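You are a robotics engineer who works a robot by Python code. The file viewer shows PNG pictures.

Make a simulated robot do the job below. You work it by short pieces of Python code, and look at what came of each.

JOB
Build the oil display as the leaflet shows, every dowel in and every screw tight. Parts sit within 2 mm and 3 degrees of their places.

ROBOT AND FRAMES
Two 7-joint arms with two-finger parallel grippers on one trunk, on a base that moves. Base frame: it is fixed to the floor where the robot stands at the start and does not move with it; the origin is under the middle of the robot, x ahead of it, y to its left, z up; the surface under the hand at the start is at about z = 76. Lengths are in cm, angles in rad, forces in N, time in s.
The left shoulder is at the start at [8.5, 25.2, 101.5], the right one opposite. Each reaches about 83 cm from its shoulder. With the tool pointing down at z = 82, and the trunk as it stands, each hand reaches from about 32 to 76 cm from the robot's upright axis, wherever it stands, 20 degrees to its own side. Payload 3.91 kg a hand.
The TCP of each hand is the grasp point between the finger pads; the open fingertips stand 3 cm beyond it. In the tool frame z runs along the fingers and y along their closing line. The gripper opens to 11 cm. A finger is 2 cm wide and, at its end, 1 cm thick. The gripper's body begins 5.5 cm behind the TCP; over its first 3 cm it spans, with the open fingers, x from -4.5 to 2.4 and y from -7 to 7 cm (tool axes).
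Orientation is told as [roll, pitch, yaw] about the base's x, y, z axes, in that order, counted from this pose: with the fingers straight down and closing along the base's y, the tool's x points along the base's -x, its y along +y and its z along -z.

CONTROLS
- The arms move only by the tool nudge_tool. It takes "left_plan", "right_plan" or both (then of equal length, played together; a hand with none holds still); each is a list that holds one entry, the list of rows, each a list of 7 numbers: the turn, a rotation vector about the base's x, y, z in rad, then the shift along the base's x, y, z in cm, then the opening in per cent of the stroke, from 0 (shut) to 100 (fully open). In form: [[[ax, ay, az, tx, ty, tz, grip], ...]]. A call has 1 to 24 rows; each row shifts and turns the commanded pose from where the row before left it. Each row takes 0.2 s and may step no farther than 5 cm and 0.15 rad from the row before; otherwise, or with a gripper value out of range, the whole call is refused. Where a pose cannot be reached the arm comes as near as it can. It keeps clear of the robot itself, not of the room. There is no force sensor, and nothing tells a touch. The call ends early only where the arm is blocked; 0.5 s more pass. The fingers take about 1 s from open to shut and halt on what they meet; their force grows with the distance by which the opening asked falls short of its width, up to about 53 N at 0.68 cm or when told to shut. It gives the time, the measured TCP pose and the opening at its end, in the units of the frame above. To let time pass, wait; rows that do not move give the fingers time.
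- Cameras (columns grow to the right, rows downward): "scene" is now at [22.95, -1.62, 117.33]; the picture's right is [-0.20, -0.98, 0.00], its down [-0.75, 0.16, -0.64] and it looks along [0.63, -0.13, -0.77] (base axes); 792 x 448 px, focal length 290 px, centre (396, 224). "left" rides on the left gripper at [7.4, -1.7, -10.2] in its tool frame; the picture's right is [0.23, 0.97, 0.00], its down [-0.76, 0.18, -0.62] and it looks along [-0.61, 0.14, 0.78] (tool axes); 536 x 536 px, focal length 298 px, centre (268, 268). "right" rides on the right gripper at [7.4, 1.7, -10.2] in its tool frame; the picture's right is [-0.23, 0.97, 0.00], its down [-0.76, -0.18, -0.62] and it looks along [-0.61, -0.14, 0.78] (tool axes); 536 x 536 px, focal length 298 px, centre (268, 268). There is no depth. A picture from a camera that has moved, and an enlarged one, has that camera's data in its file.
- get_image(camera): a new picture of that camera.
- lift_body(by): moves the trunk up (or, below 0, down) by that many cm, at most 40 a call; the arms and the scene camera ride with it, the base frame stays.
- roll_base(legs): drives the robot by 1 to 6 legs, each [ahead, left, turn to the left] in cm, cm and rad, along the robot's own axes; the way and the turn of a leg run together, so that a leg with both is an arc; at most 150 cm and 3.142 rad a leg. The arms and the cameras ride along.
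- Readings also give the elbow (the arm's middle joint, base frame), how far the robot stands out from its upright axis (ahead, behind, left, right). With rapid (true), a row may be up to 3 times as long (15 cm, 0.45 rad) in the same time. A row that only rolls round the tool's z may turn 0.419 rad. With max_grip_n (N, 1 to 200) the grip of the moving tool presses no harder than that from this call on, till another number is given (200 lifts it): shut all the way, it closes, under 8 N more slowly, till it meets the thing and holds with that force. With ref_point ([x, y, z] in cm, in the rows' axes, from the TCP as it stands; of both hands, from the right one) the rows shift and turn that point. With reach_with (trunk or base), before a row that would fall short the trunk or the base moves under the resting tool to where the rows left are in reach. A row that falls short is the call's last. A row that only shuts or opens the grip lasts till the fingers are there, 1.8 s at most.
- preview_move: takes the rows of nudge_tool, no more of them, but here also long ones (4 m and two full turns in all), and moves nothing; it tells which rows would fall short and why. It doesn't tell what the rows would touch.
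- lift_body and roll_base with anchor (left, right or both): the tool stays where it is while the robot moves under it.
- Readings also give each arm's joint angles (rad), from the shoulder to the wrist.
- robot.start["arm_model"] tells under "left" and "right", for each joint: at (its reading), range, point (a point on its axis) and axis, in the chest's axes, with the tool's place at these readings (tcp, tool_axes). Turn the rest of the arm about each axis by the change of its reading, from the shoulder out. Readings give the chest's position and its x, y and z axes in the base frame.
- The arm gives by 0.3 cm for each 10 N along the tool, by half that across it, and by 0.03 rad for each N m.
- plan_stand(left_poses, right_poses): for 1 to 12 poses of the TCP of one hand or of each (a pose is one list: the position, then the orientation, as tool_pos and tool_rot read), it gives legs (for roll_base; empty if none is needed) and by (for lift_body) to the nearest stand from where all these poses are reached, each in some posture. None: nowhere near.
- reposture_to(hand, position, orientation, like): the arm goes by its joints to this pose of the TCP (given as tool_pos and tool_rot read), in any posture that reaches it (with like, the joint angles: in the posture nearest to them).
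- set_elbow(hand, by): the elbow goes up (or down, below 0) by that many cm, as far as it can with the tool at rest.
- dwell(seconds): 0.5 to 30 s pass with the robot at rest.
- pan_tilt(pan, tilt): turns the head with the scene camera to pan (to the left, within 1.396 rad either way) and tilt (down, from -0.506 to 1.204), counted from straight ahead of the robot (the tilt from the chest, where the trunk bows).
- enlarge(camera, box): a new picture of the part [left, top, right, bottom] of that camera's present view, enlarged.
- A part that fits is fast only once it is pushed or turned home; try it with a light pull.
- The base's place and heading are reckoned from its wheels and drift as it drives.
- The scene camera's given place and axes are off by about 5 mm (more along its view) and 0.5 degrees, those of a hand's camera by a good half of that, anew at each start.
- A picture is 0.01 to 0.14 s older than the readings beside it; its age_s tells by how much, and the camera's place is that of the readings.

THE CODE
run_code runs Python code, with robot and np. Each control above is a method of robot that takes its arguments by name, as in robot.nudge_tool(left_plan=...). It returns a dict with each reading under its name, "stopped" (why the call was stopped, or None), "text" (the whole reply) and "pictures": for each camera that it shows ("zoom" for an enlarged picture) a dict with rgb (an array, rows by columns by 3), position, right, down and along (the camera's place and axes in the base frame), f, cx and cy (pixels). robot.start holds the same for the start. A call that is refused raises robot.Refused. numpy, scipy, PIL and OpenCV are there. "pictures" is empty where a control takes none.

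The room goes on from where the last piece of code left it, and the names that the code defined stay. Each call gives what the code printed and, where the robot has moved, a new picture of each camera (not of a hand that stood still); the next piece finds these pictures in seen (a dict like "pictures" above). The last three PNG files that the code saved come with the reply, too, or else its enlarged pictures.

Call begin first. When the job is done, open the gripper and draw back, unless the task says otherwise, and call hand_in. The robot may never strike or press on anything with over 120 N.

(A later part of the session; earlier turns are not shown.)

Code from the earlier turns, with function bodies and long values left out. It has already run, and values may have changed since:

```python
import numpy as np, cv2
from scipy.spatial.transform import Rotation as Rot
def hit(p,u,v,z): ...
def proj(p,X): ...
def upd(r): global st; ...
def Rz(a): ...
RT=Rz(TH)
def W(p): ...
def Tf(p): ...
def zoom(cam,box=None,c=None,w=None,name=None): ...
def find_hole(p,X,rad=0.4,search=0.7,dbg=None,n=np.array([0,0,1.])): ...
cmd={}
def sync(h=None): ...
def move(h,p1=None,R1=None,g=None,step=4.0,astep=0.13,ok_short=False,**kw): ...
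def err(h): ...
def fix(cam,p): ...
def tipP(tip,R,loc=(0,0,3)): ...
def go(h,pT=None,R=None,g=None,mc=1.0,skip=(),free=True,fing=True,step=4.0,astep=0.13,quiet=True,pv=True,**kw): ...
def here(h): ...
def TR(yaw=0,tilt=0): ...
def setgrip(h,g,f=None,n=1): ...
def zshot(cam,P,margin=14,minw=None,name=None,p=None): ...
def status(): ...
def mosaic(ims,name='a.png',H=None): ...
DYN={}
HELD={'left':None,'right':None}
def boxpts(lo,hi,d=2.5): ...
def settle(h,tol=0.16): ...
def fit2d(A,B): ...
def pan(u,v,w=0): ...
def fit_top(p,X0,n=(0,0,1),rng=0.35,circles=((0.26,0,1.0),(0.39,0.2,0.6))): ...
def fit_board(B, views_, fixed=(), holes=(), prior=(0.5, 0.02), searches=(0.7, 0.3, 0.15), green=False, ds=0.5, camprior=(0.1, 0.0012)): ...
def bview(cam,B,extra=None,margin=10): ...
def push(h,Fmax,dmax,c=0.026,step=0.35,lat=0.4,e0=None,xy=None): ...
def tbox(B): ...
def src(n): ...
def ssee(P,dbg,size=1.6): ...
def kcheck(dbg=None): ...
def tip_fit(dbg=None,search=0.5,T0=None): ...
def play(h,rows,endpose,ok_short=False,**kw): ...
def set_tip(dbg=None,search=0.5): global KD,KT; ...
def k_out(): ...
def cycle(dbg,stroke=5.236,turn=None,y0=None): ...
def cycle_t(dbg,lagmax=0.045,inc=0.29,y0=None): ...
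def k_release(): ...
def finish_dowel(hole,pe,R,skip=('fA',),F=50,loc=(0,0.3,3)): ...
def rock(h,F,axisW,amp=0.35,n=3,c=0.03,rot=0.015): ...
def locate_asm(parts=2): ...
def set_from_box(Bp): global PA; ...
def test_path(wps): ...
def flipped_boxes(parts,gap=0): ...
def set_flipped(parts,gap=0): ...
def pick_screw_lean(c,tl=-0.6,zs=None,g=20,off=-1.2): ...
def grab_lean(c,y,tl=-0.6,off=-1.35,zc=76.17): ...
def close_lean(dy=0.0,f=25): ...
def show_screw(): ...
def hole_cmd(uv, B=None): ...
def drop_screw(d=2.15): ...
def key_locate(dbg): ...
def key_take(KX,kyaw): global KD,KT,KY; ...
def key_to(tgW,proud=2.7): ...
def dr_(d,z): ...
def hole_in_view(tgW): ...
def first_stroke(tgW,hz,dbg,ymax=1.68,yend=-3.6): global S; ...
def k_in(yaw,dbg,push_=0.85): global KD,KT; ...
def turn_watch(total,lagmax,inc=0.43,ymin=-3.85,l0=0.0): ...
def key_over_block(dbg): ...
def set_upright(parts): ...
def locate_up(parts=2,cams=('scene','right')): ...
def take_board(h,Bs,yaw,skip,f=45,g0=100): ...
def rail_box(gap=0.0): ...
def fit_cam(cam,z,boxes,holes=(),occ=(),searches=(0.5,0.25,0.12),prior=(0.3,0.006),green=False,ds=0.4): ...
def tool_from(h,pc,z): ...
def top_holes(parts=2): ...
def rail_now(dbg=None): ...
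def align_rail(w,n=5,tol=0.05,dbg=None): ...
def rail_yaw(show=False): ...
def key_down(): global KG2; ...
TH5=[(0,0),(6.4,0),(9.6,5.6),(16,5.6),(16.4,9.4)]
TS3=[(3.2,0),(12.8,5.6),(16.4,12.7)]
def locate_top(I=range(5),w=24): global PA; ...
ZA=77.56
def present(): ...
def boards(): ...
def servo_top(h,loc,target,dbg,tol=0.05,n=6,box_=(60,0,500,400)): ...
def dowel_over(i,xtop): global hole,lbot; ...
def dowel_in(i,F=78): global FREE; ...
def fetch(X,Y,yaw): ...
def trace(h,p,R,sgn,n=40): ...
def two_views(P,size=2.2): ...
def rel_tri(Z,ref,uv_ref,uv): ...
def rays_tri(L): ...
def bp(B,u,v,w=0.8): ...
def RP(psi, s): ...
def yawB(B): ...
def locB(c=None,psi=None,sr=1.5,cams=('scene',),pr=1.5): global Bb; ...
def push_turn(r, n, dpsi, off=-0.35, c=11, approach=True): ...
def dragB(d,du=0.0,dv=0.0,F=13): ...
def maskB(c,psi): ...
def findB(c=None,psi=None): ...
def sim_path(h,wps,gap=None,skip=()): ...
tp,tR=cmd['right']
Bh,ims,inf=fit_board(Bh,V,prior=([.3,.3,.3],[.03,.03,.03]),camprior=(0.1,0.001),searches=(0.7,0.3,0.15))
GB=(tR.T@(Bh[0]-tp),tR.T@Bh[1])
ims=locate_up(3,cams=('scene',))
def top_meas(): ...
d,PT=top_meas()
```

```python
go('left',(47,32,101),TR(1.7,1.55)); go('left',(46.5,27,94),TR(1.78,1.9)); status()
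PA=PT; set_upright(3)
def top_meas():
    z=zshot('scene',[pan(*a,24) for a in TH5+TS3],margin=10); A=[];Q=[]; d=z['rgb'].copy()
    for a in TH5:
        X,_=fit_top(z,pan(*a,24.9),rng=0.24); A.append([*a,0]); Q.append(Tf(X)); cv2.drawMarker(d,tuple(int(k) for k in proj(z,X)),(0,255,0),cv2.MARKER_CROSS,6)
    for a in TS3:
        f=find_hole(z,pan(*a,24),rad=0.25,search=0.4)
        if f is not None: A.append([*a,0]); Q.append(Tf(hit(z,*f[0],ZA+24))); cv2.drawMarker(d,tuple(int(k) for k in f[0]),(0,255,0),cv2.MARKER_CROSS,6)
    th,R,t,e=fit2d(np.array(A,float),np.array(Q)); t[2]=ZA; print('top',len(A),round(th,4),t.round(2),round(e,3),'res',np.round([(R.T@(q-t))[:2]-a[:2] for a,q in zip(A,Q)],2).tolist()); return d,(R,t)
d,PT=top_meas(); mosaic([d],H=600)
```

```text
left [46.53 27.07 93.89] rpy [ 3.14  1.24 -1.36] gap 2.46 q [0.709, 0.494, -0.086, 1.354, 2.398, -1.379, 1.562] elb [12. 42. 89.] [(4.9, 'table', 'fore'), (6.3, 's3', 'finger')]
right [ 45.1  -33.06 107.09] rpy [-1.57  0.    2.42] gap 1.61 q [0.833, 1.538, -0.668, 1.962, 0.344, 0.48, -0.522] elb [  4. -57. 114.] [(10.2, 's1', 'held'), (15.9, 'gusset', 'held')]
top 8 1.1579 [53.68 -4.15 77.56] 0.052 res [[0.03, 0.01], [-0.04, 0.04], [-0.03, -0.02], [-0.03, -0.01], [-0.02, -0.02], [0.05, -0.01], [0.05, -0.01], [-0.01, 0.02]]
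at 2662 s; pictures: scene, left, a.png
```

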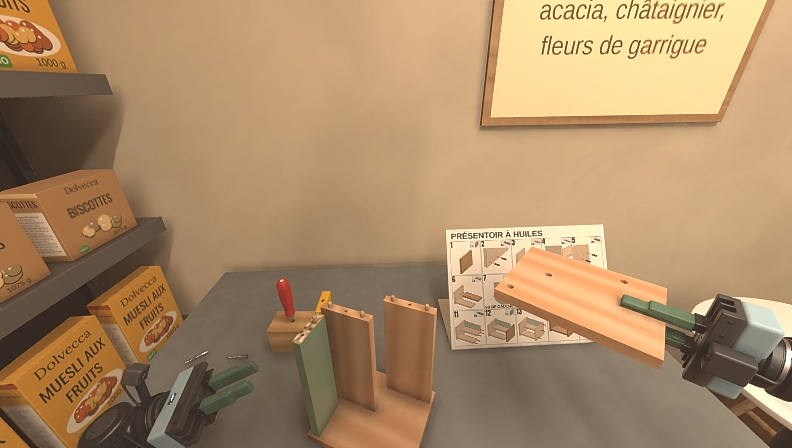

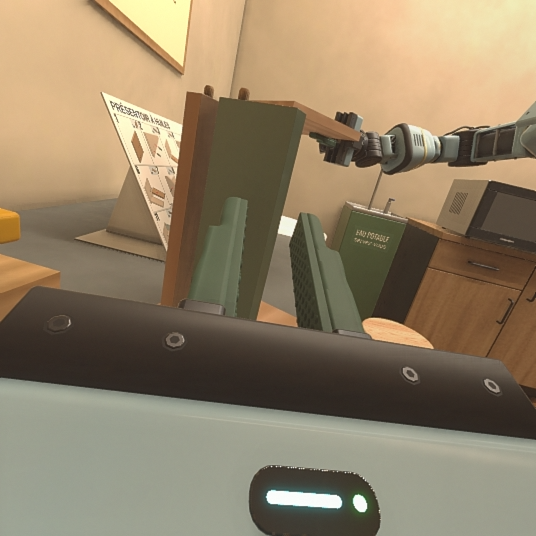

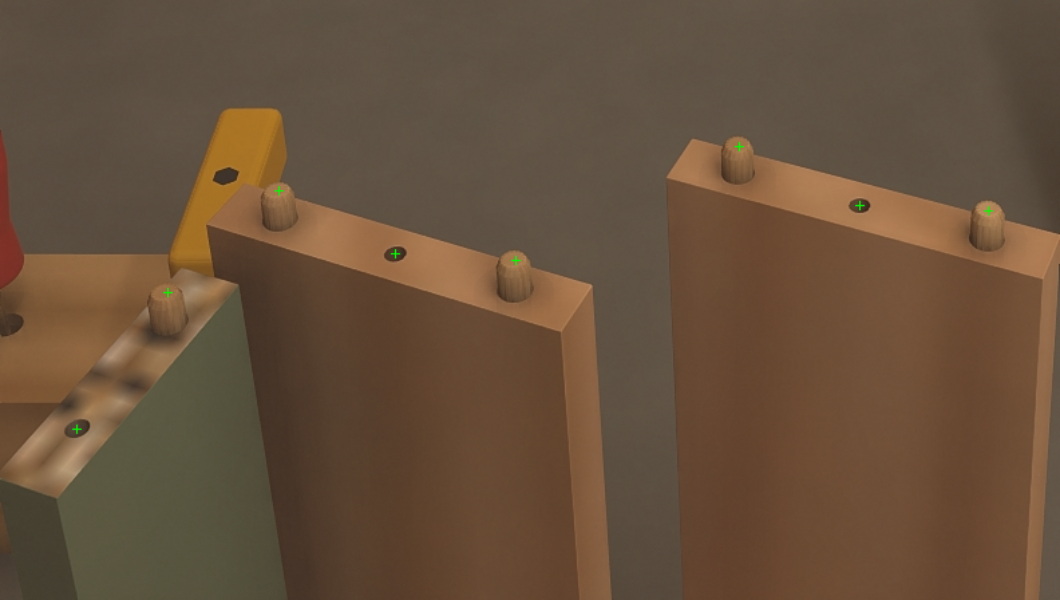

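```python
PA=PT; set_upright(3)
def toolB(w,du=0,dv=0,dy=0):
    RB=RT@PA[0]@Rz(dy); R=RB@GB[1].T; return pan(8+du,6.3+dv,w+0.8)-R@GB[0],R
p,R=toolB(31); sk=()
go('right',(47,-22,109),RP(1.05,-1),step=3,astep=0.08,quiet=False); go('right',Tf(p),R,step=3,astep=0.08,quiet=False); status()
p,R=toolB(26.9); go('right',Tf(p),R,step=1.5); settle('right'); status()
def seeB(cams=('scene','left','right'),sr=(0.6,0.3,0.15),camprior=(0.15,0.003)):
    tp,tR=cmd['right']; B0=(tp+tR@GB[0],tR@GB[1],np.array([10,8.5,0.8])); V=[]
    for c in cams:
        V.append(bview(c,B0,np.array([pan(-1.6,0,12),pan(17,14,12)]),margin=5) if c=='scene' else (c,fix(c,zoom(c,[120,0,400,280] if c=='left' else [150,0,470,320]))))
    B,ims,inf=fit_board(B0,V,fixed=boards()[:3],prior=([.4,.4,.4],[.02,.02,.02]),camprior=camprior,searches=sr)
    Rp=RT@PA[0]; print('B rel',(Rp.T@(B[0]-pan(8,6.3,0.8))).round(3),Rot.from_matrix(Rp.T@B[1]).as_rotvec().round(4),inf); return B,ims,V
B,ims,V=seeB(); mosaic(ims,H=520)
```

```text
((6.3, 's1', 'held', np.float64(0.75)), np.float64(0.0), np.float64(0.54), array([ 1.24,  1.25, -0.89,  1.97, -0.29,  0.42,  0.08]))
((5.2, 's1', 'body', np.float64(1.0)), np.float64(0.0), np.float64(0.55), array([ 1.71,  0.81, -1.42,  1.96, -0.54,  0.04,  0.34]))
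left [46.55 27.08 93.9 ] rpy [ 3.13  1.24 -1.37] gap 2.46 q [0.709, 0.496, -0.086, 1.356, 2.396, -1.379, 1.564] elb [12. 43. 89.] [(4.9, 'table', 'fore'), (6.5, 's3', 'finger')]
right [ 48.03  -1.57 109.31] rpy [-1.57  0.    2.74] gap 1.61 q [1.714, 0.808, -1.429, 1.957, -0.522, 0.038, 0.316] elb [ 25. -46. 109.] [(5.2, 's1', 'body'), (7.0, 's2', 'held')]
left [46.54 27.06 93.92] rpy [ 3.14  1.24 -1.36] gap 2.46 q [0.709, 0.496, -0.086, 1.356, 2.396, -1.379, 1.564] elb [12. 43. 89.] [(4.9, 'table', 'fore'), (6.5, 's3', 'finger')]
right [ 48.04  -1.52 105.07] rpy [-1.57  0.    2.74] gap 1.61 q [1.545, 0.787, -1.339, 1.925, -0.567, 0.073, 0.237] elb [ 24. -45. 105.] [(2.7, 's3', 'held'), (2.8, 's1', 'held')]
B rel [-0.002  0.217 27.01 ] [-0.004  0.    -0.002] {'n': [(0, 0, 210), (0, 1, 62), (0, 2, 37), (0, 3, 80), (1, 0, 194), (1, 2, 70), (1, 3, 79), (2, 0, 71), (2, 1, 44), (2, 2, 72), (2, 3, 26)], 'sd': array([0.014, 0.011, 0.009, 0.001, 0.001, 0.001]), 'dx': array([-0.207,  0.045,  0.146, -0.001, -0.004, -0.003]), 'camx': array([[-0.192,  0.023, -0.052,  0.   ,  0.005,  0.001],
       [ 0.122,  0.034,  0.213, -0.003,  0.008,  0.002],
       [-0.212,  0.202,  0.023,  0.005, -0.   , -0.005]])}
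at 2666 s; pictures: scene, right, a.png
```

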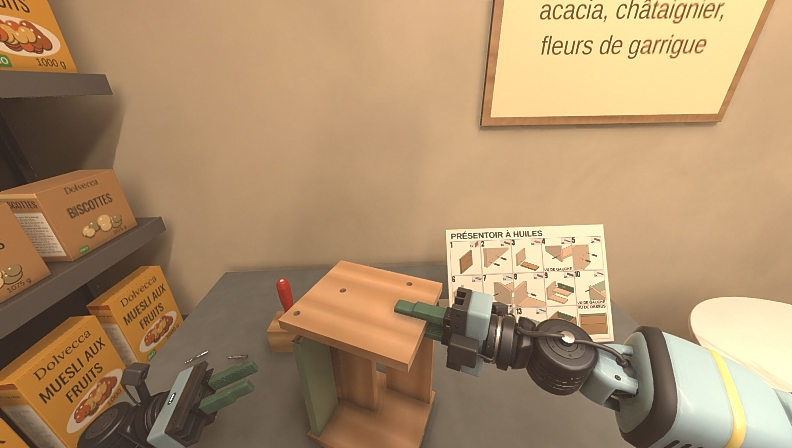

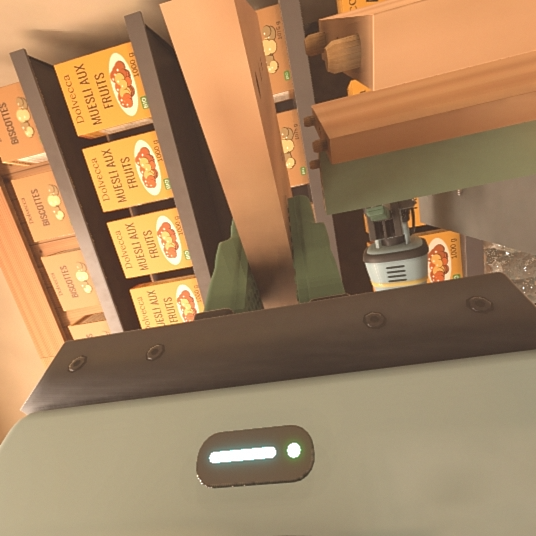

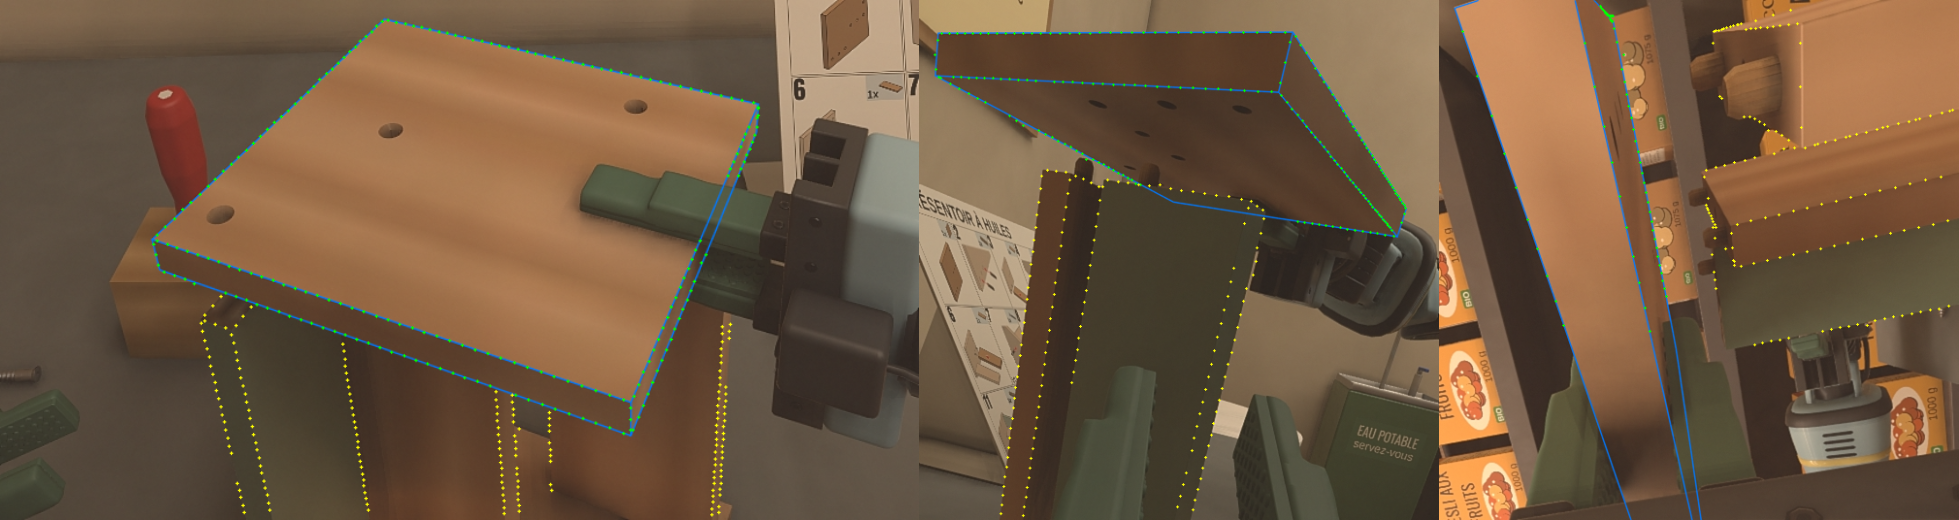

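```python
def corrB(B,w):
    Rp=RT@PA[0]; dR=Rp@B[1].T; p,R=cmd['right']; 
    if np.linalg.norm(Rot.from_matrix(dR).as_rotvec())<0.003: dR=np.eye(3)
    move('right',pan(8,6.3,w+0.8)+dR@(p-B[0]),dR@R,step=0.7)
corrB(B,25.25); B,ims,V=seeB(); mosaic(ims,H=520); status()
zl=zshot('left',[pan(16,5.6,25),pan(16.4,9.4,25),pan(16.4,12.7,24)],margin=10); zr=zshot('right',[pan(0,0,25),pan(0,0,24),pan(9.6,5.6,25),pan(0,-1,25)],margin=25)
mosaic([zl['rgb'],zr['rgb']],'b.png')
```

```text
B rel [ 0.045  0.007 25.169] [ 0.007 -0.003 -0.001] {'n': [(0, 0, 212), (0, 1, 60), (0, 2, 31), (0, 3, 71), (1, 0, 180), (1, 2, 70), (1, 3, 77), (2, 0, 64), (2, 1, 38), (2, 2, 61), (2, 3, 27)], 'sd': array([0.014, 0.01 , 0.008, 0.001, 0.001, 0.001]), 'dx': array([-0.192,  0.084,  0.061,  0.004,  0.002, -0.004]), 'camx': array([[-0.22 ,  0.008, -0.034, -0.   ,  0.005,  0.001],
       [ 0.126,  0.031,  0.216, -0.003,  0.008,  0.001],
       [-0.107,  0.278,  0.057,  0.004,  0.002, -0.001]])}
left [46.55 27.07 93.91] rpy [ 3.14  1.24 -1.36] gap 2.46 q [0.709, 0.496, -0.086, 1.356, 2.396, -1.379, 1.564] elb [12. 43. 89.] [(4.9, 'table', 'fore'), (6.5, 's3', 'finger')]
right [ 48.16  -1.57 103.38] rpy [-1.58 -0.01  2.74] gap 1.61 q [1.461, 0.768, -1.283, 1.894, -0.579, 0.108, 0.201] elb [ 23. -45. 104.] [(1.0, 's1', 'held'), (1.1, 's2', 'held')]
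at 2667 s; pictures: scene, right, a.png, b.png
```

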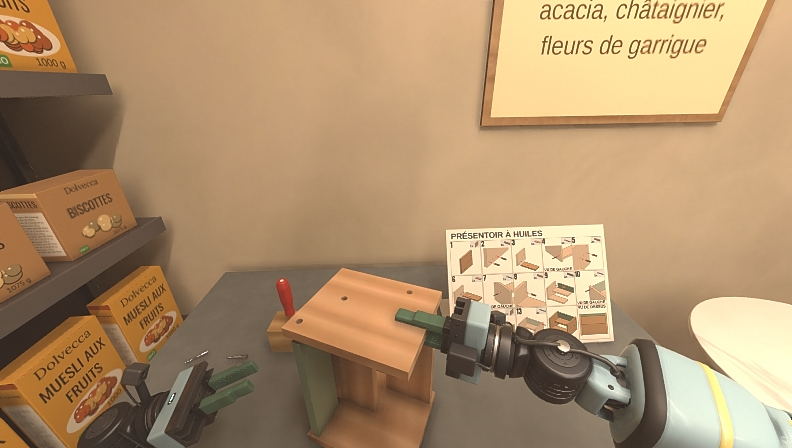

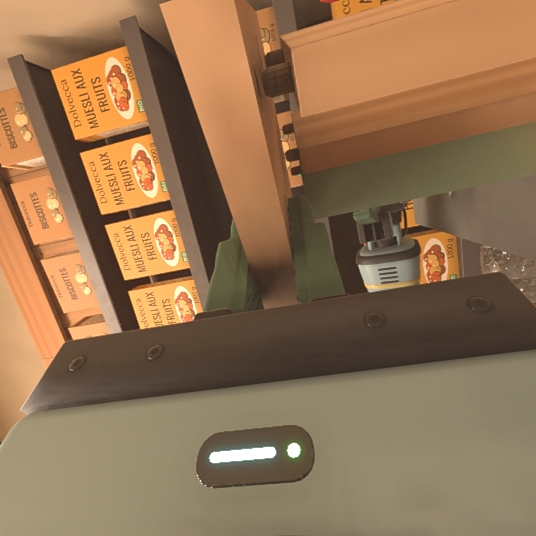

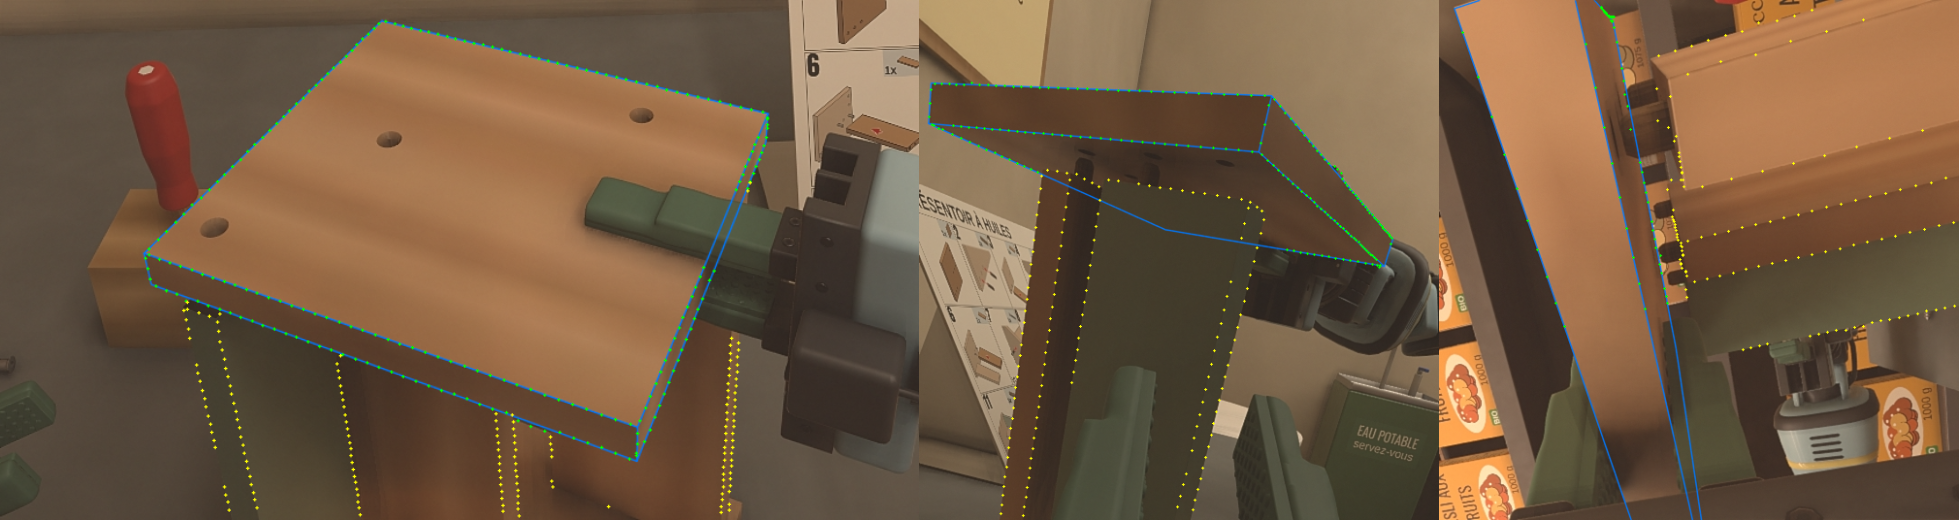

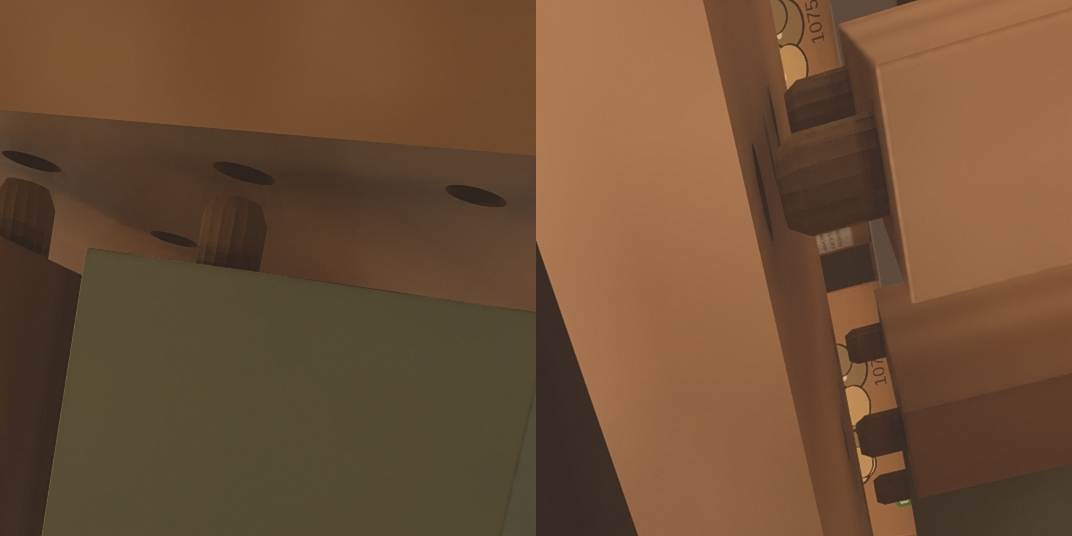

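```python
Rp=RT@PA[0]; p,R=cmd['right']; dR=Rot.from_rotvec(Rp@[-0.004,0.002,0.001]).as_matrix()
move('right',B[0]+Rp@[-0.04,0,-0.3]+dR@(p-B[0]),dR@R,step=0.15); move('right',cmd['right'][0]-[0,0,0.45],step=0.15); print(err('right'))
B,ims,V=seeB(); mosaic(ims,H=520)
def gaps():
    zl=zshot('left',[pan(16,5.6,25),pan(16.4,9.4,25),pan(16.4,12.7,24)],margin=10); zr=zshot('right',[pan(0,0,25),pan(0,0,24),pan(9.6,5.6,25),pan(0,-1,25)],margin=25)
    mosaic([zl['rgb'],zr['rgb']],'b.png')
gaps()
```

```text
(array([0.01, 0.12, 0.11]), array([ 0.004, -0.006,  0.002]))
B rel [ 0.011 -0.015 24.625] [-0.003 -0.007 -0.001] {'n': [(0, 0, 209), (0, 1, 56), (0, 2, 28), (0, 3, 69), (1, 0, 162), (1, 2, 70), (1, 3, 76), (2, 0, 64), (2, 1, 48), (2, 2, 60), (2, 3, 23)], 'sd': array([0.014, 0.01 , 0.008, 0.001, 0.001, 0.001]), 'dx': array([-0.169,  0.085,  0.262,  0.008, -0.006, -0.004]), 'camx': array([[-0.266, -0.027, -0.053, -0.001,  0.006,  0.001],
       [ 0.112, -0.037,  0.186, -0.005,  0.008,  0.001],
       [-0.08 ,  0.333,  0.105,  0.006, -0.   , -0.003]])}
at 2668 s; pictures: scene, right, a.png, b.png
```

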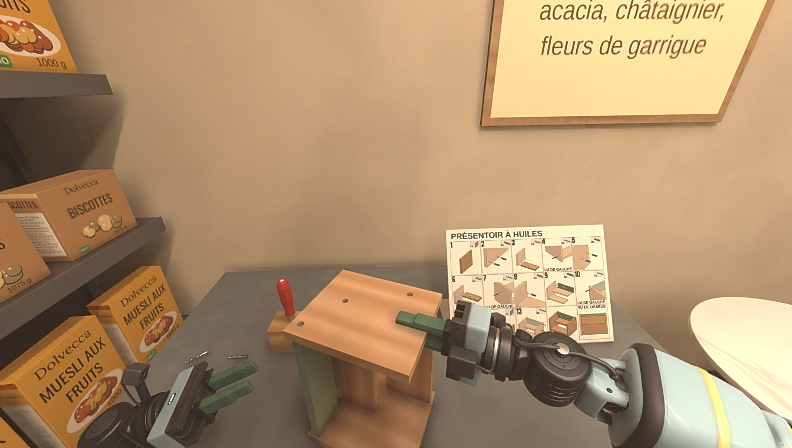

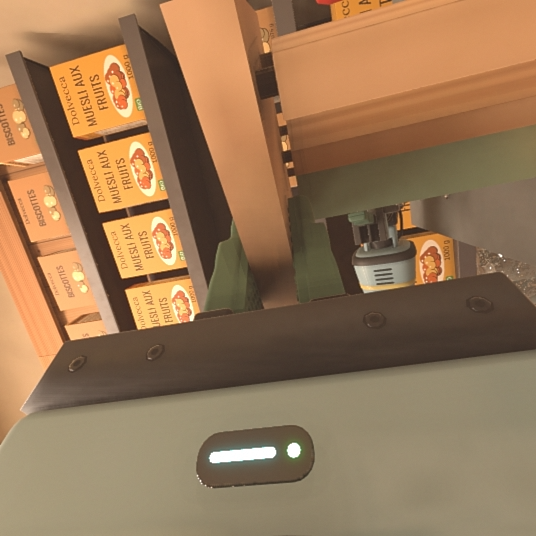

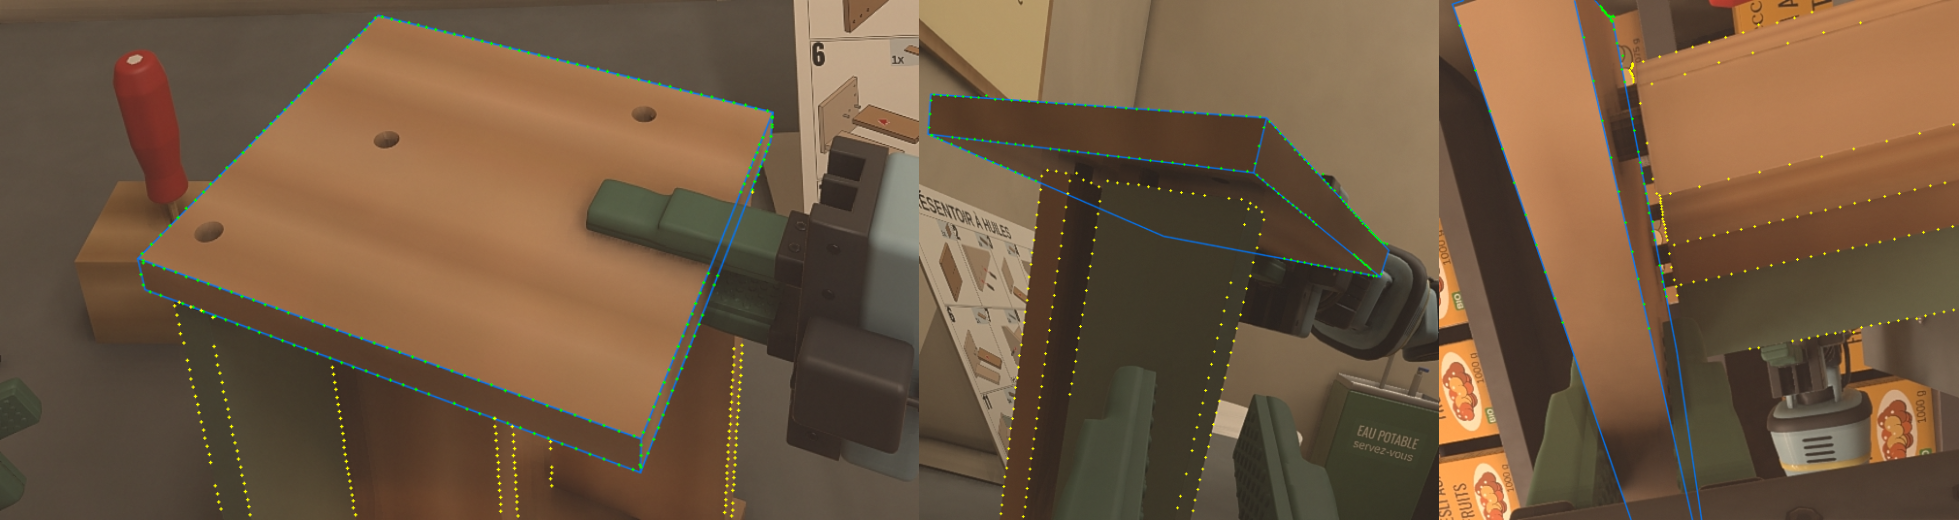

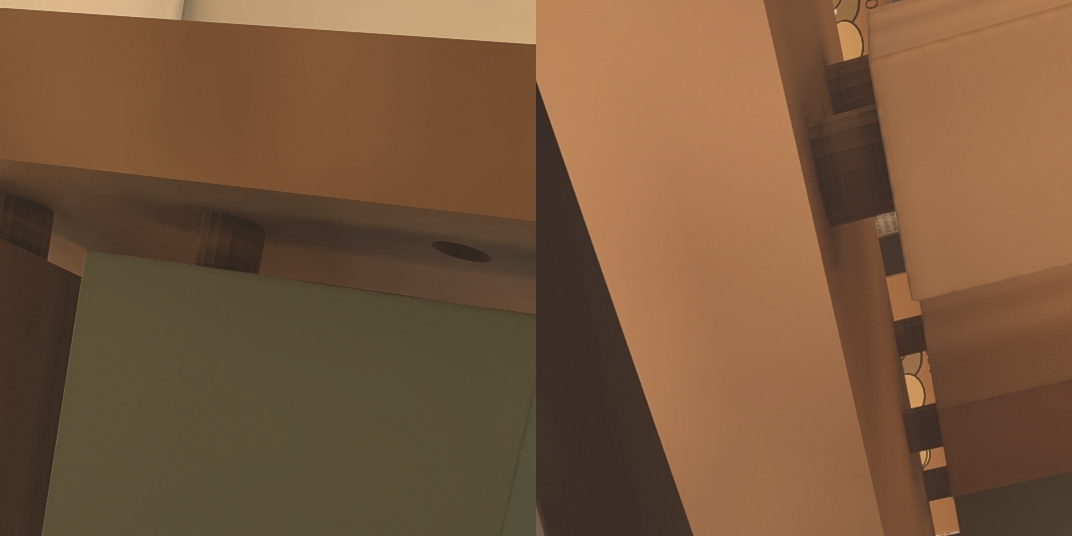

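```python
def B_box(w=24.0): return (pan(8,6.3,w+0.8),RT@PA[0],np.array([10,8.5,0.8]))
DYN['B']=tbox(B_box(24.65)); HELD['right']=None
RPL=TR(1.75,0.12); topP=pan(10.5,4.4,26.25)
wps=[((47,32,101),TR(1.7,1.55)),((48,30,111),TR(1.7,1.0)),((50,20,112),TR(1.75,0.4)),(Tf(tipP(topP+[0,0,3],RPL)),RPL),(Tf(tipP(topP+[0,0,0.6],RPL)),RPL)]
sim_path('left',wps,gap=0,skip=('fB',))
for p,R in wps[:-1]: go('left',p,R,g=0,skip=('fB',))
status()
```

```text
[ 47  32 101] ((8.1, 's3', 'finger', np.float64(0.33)), np.float64(0.0), np.float64(0.57), array([ 0.89,  0.76, -0.16,  1.44,  2.29, -1.42,  1.84]))
[ 48  30 111] ((10.2, 'rack', 'elbow', np.float64(0.75)), np.float64(0.0), np.float64(0.46), array([ 1.38,  0.9 , -0.45,  1.58,  1.98, -1.55,  2.3 ]))
[ 50  20 112] ((7.8, 's3', 'finger', np.float64(1.0)), np.float64(0.0), np.float64(0.18), array([ 1.81,  0.61, -0.85,  1.56,  1.59, -1.82,  2.67]))
[ 53.8   7.6 109.8] ((5.1, 's2', 'finger', np.float64(1.0)), np.float64(0.0), np.float64(0.12), array([ 1.97,  0.19, -1.09,  1.16,  1.4 , -1.89,  2.69]))
[ 53.8   7.6 107.4] ((2.7, 's2', 'finger', np.float64(1.0)), np.float64(0.0), np.float64(0.15), array([ 1.93,  0.2 , -1.1 ,  1.19,  1.38, -1.86,  2.7 ]))
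left [ 53.6    7.55 109.75] rpy [-0.    0.12  1.75] gap 0.04 q [2.044, 0.229, -1.22, 1.183, 1.524, -1.81, 2.71] elb [ 34.  32. 118.] [(2.8, 'B', 'finger'), (5.1, 's2', 'finger')]
right [ 48.23  -1.61 102.72] rpy [-1.58  0.    2.74] gap 1.61 q [1.435, 0.764, -1.258, 1.888, -0.588, 0.122, 0.182] elb [ 23. -45. 103.] [(-0.3, 'B', 'finger'), (4.2, 's1', 'finger')]
at 2674 s; pictures: scene, left
```

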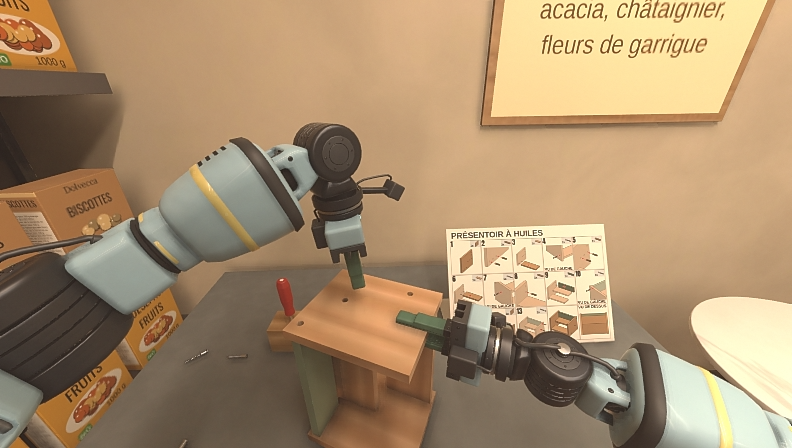

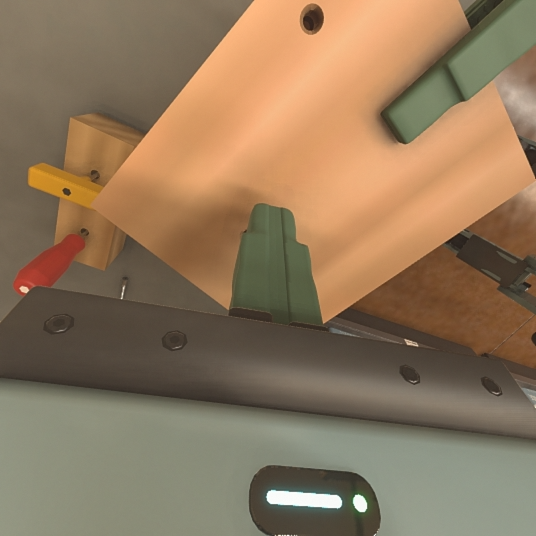

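```python
go('left',*wps[-1],skip=('fB',),step=1.5); settle('left'); pL0=cmd['left'][0].copy(); e0L=0.5*W(err('left')[0])
pe=push('left',35,1.4,c=0.03,step=0.4)
setgrip('right',26); 
pe=push('left',70,1.0,c=0.03,step=0.35,e0=e0L,xy=pL0)
zr=zshot('right',[pan(0,0,25),pan(0,0,24),pan(9.6,5.6,25),pan(0,-1,25)],margin=25); mosaic([zr['rgb']],'b.png')
```

```text
push (N,d,dx,dy) [(0, -0.02, 0.03, 0.05), (0, 0.39, -0.02, -0.11), (2, 0.73, 0.01, -0.08), (15, 0.75, -0.0, -0.08), (27, 0.79, 0.05, -0.17), (35, 0.81, 0.05, -0.16)]
push (N,d,dx,dy) [(34, 0.0, 0.08, -0.12), (47, -0.03, -0.02, -0.04), (58, -0.01, -0.03, -0.05), (66, 0.08, 0.05, 0.05), (70, 0.1, 0.05, 0.05)]
at 2682 s; pictures: scene, right, left, b.png
```

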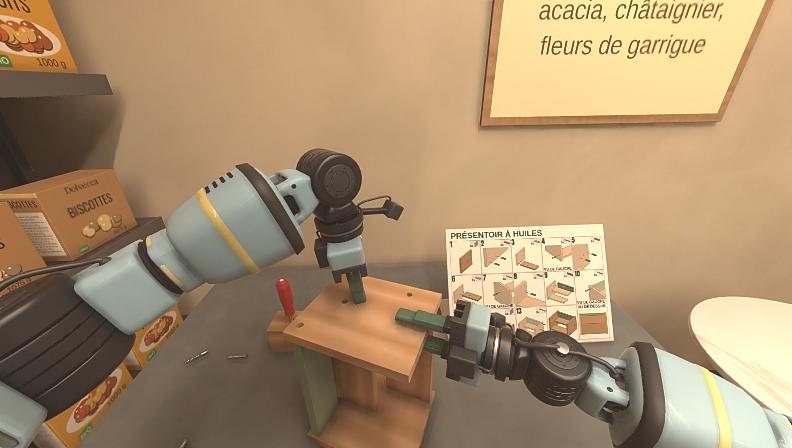

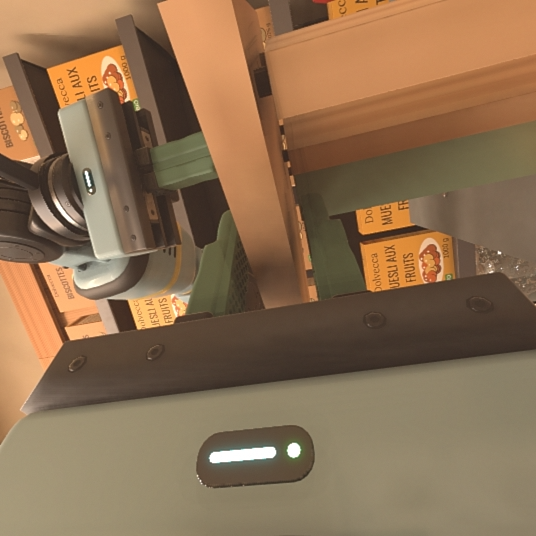

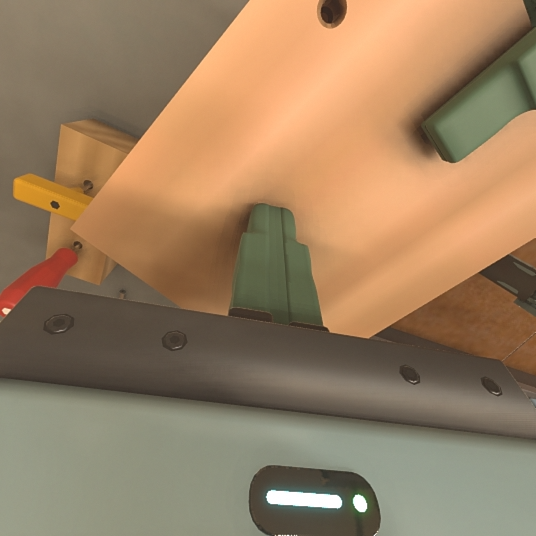

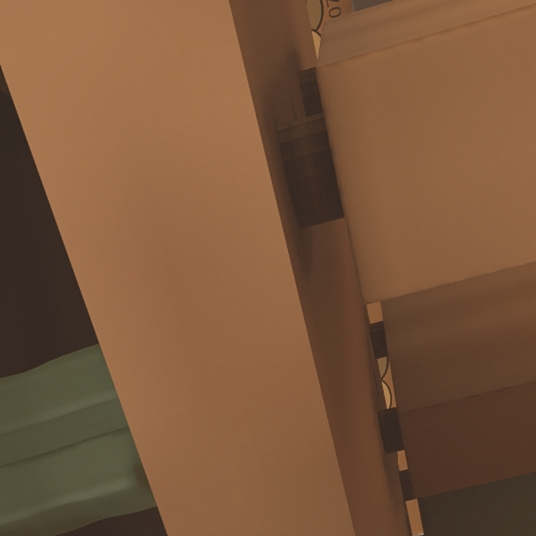

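```python
move('left',pe,step=0.5); move('left',pL0+[0,0,1.0],step=1)
move('right',cmd['right'][0]-(RT@PA[0])[:,0]*7.0,step=1.5); sync('right'); DYN['B']=tbox(B_box(24.4))
def pressB(uv,F=78,w=26.0,h='left',R=None):
    R=TR(1.8,0.15) if R is None else R; top=pan(*uv,w)
    go(h,Tf(tipP(top+[0,0,1.5],R)),R,skip=('fB',)); go(h,Tf(tipP(top+[0,0,0.4],R)),R,skip=('fB',),step=2); settle(h); p0=cmd[h][0].copy()
    pe=push(h,F,1.3,c=0.03,step=0.5); move(h,pe,step=0.5); move(h,p0+[0,0,1.2],step=1)
def gapR():
    return zshot('right',[pan(0,0,25),pan(0,0,24),pan(16.4,12.7,25),pan(0,-1,25)],margin=18)['rgb']
ims=[gapR()]
pressB((16.0,7.3),72); ims.append(gapR()); pressB((3.6,0.3),72); ims.append(gapR()); mosaic(ims); status()
```

```text
push (N,d,dx,dy) [(0, 0.0, 0.02, 0.0), (3, 0.38, 0.09, 0.06), (19, 0.4, 0.06, 0.07), (36, 0.41, 0.04, 0.07), (49, 0.51, 0.02, 0.01), (62, 0.63, 0.12, -0.05), (71, 0.67, 0.11, -0.05)]
settle [0.17 0.01 0.03] -> [-0.18 -0.16  0.18]
push (N,d,dx,dy) [(3, -0.09, -0.09, -0.08), (-3, 0.61, 0.03, -0.04), (12, 0.63, 0.02, -0.04), (27, 0.68, -0.18, -0.09), (42, 0.73, -0.2, -0.08), (61, 0.67, -0.13, -0.04), (72, 0.7, -0.12, -0.05)]
left [ 54.61  -0.31 108.06] rpy [-0.    0.15  1.8 ] gap 0.04 q [2.044, 0.016, -1.243, 0.969, 1.475, -1.728, 2.752] elb [ 34.  25. 118.] [(1.4, 'B', 'finger'), (3.4, 's1', 'finger')]
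right [ 45.42  -8.27 102.59] rpy [-1.57 -0.    2.74] gap 2.89 q [1.292, 0.951, -1.114, 2.0, -0.543, 0.227, 0.14] elb [ 18. -49. 103.] [(2.1, 'B', 'finger'), (4.8, 's1', 'finger')]
at 2705 s; pictures: scene, right, left, a.png
```

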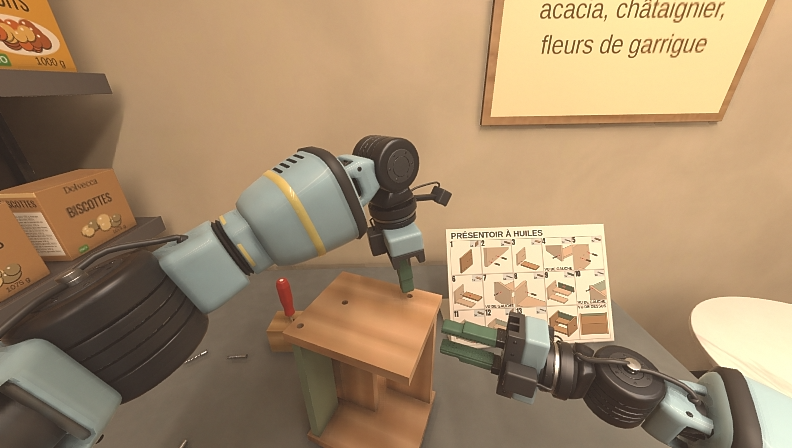

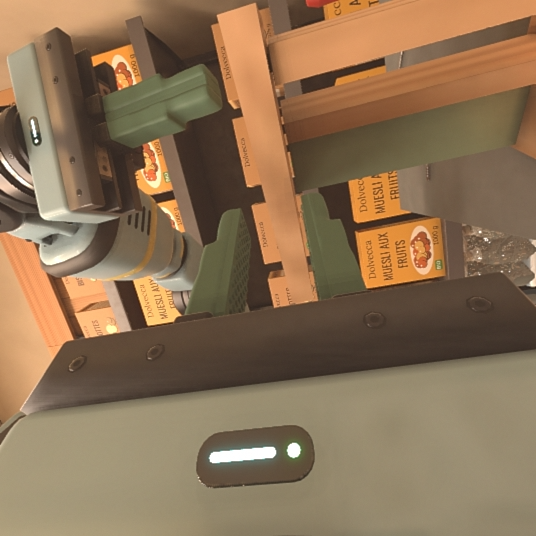

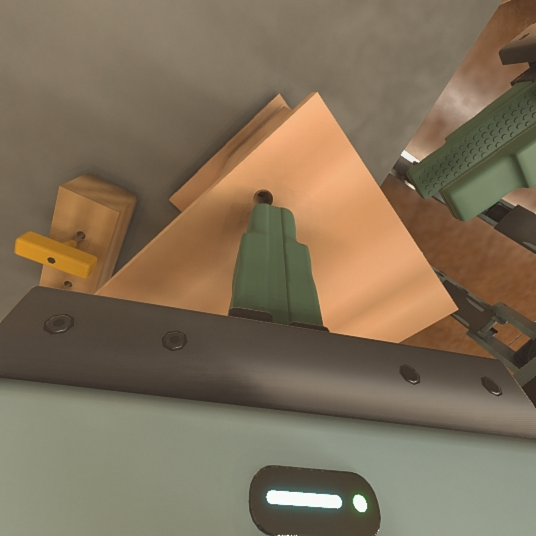

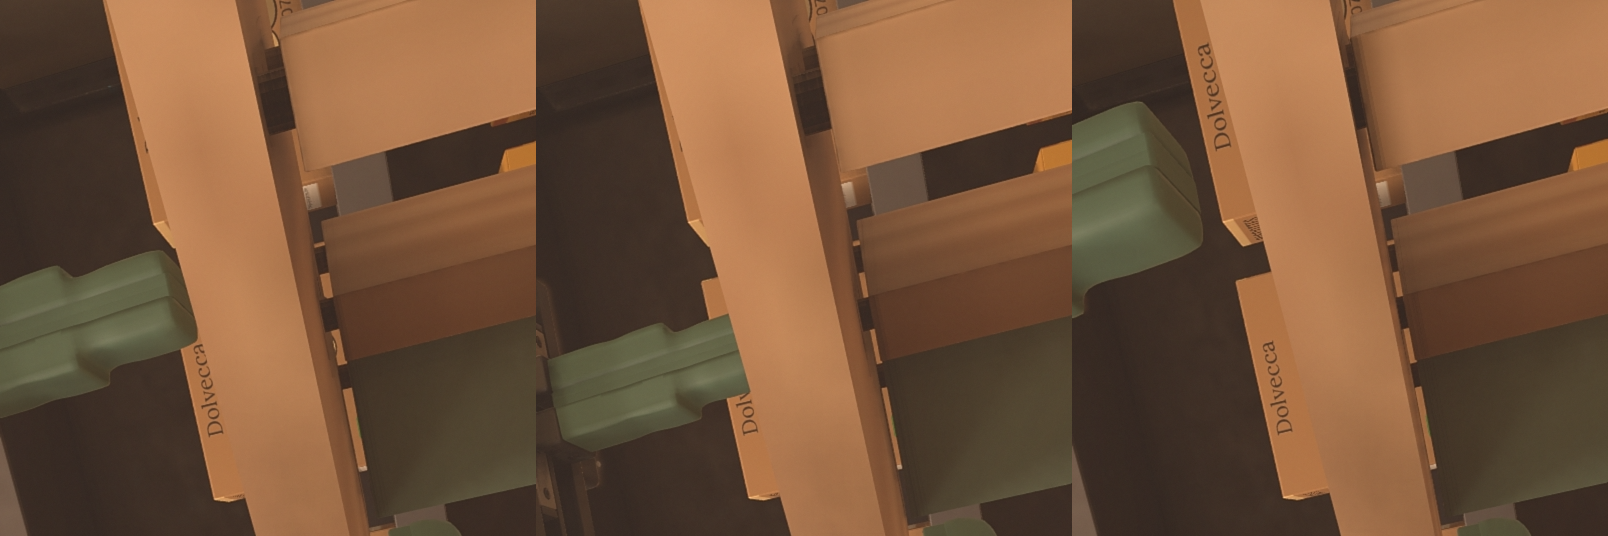

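```python
ims=[]
for uv in [(16.6,9.0),(16.6,4.6),(5.8,-0.4),(0.3,0.2)]:
    pressB(uv,76,w=25.8); ims.append(gapR())
mosaic(ims,H=450); status()
```

```text
settle [-0.17 -0.1  -0.09] -> [-0.17  0.05  0.16]
push (N,d,dx,dy) [(2, -0.08, -0.09, 0.03), (-1, 0.53, 0.01, 0.17), (15, 0.53, 0.02, 0.16), (31, 0.54, 0.01, 0.16), (47, 0.58, 0.0, 0.16), (68, 0.44, 0.02, 0.13), (76, 0.45, 0.01, 0.13)]
push (N,d,dx,dy) [(0, -0.02, 0.04, 0.03), (2, 0.43, 0.04, 0.11), (18, 0.44, 0.03, 0.08), (34, 0.46, 0.02, 0.09), (50, 0.47, 0.01, 0.09), (67, 0.48, -0.01, 0.09), (76, 0.48, -0.01, 0.09)]
push (N,d,dx,dy) [(0, -0.02, -0.01, 0.06), (0, 0.51, 0.05, -0.01), (16, 0.52, 0.03, -0.0), (32, 0.52, 0.0, 0.0), (49, 0.53, -0.01, 0.0), (64, 0.58, -0.01, -0.06), (76, 0.6, -0.02, -0.06)]
push (N,d,dx,dy) [(0, 0.01, -0.02, -0.01), (6, 0.3, 0.02, 0.03), (23, 0.3, 0.01, 0.04), (39, 0.31, -0.01, 0.04), (55, 0.32, -0.03, 0.05), (67, 0.47, 0.07, 0.04), (75, 0.5, 0.07, 0.03)]
left [ 53.46  -3.22 108.02] rpy [-0.    0.15  1.8 ] gap 0.04 q [2.039, -0.045, -1.248, 0.949, 1.468, -1.712, 2.791] elb [ 34.  22. 119.] [(1.3, 'B', 'finger'), (3.3, 's1', 'finger')]
right [ 45.55  -8.17 102.72] rpy [-1.57 -0.    2.74] gap 2.89 q [1.278, 0.946, -1.108, 1.993, -0.543, 0.232, 0.131] elb [ 18. -49. 103.] [(2.0, 'B', 'finger'), (4.7, 's1', 'finger')]
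at 2737 s; pictures: scene, left, a.png
```

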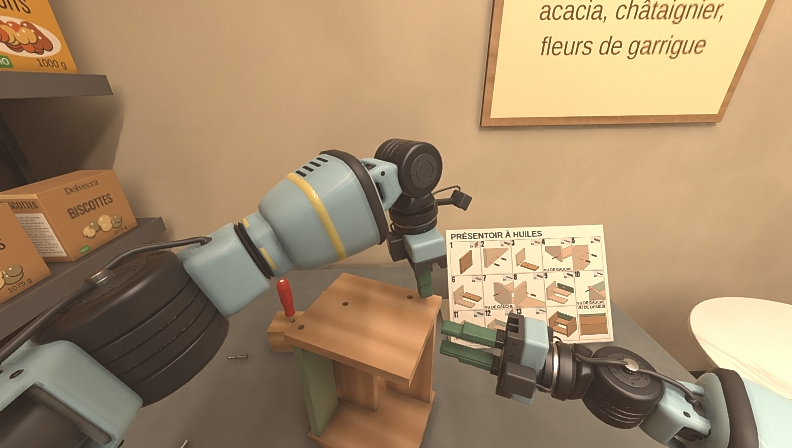

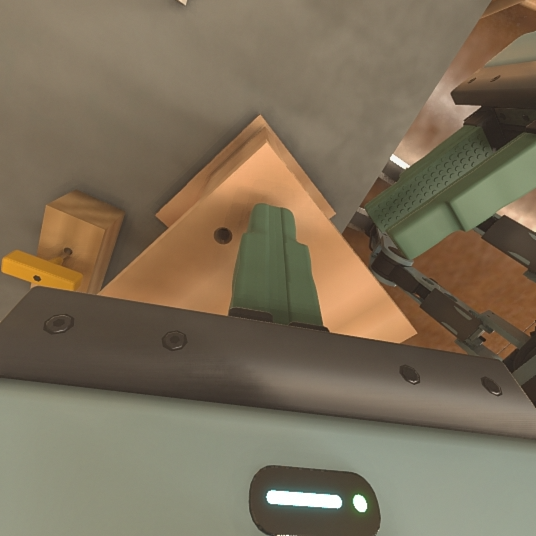

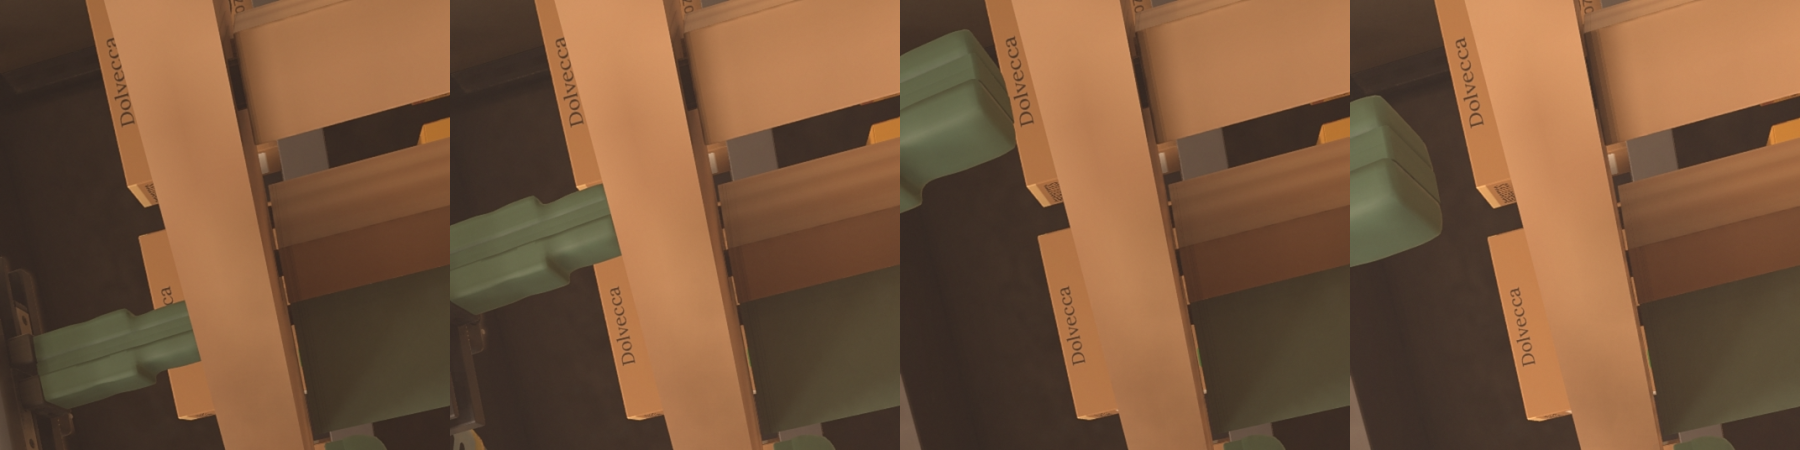

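```python
ims=[]
for uv in [(15.6,12.0),(16.4,1.8),(16.2,9.2),(7.0,0.0)]:
    pressB(uv,76,w=25.75); ims.append(gapR())
mosaic(ims,H=450); status()
```

```text
push (N,d,dx,dy) [(0, 0.02, -0.0, -0.02), (3, 0.39, -0.03, 0.03), (19, 0.42, -0.04, 0.03), (35, 0.43, -0.05, 0.04), (53, 0.39, -0.07, 0.02), (68, 0.43, -0.08, 0.03), (70, 0.62, -0.16, 0.16), (76, 0.64, -0.16, 0.16)]
push (N,d,dx,dy) [(0, -0.02, 0.04, -0.01), (1, 0.47, -0.03, 0.08), (17, 0.48, -0.05, 0.07), (33, 0.5, -0.06, 0.07), (49, 0.51, -0.08, 0.07), (64, 0.57, -0.02, 0.08), (76, 0.58, -0.03, 0.09)]
push (N,d,dx,dy) [(0, -0.02, -0.07, 0.06), (-3, 0.6, 0.08, -0.06), (13, 0.6, 0.09, -0.06), (29, 0.61, 0.09, -0.07), (46, 0.62, 0.06, -0.06), (62, 0.63, 0.04, -0.07), (76, 0.64, 0.03, -0.06)]
settle [0.01 0.17 0.06] -> [ 0.12 -0.06 -0.07]
push (N,d,dx,dy) [(-1, 0.04, 0.06, -0.03), (0, 0.51, 0.02, -0.15), (16, 0.51, 0.01, -0.15), (32, 0.52, -0.0, -0.14), (49, 0.52, -0.01, -0.13), (65, 0.53, -0.04, -0.13), (76, 0.54, -0.16, -0.04)]
left [ 56.39   2.57 107.82] rpy [0.   0.15 1.8 ] gap 0.04 q [2.028, 0.052, -1.234, 0.927, 1.463, -1.728, 2.669] elb [ 34.  26. 118.] [(1.1, 'B', 'finger'), (3.1, 's1', 'finger')]
right [ 45.4   -8.22 102.62] rpy [-1.57 -0.    2.74] gap 2.89 q [1.274, 0.946, -1.107, 1.991, -0.543, 0.234, 0.129] elb [ 18. -49. 103.] [(2.1, 'B', 'finger'), (4.9, 's1', 'finger')]
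at 2774 s; pictures: scene, left, a.png
```

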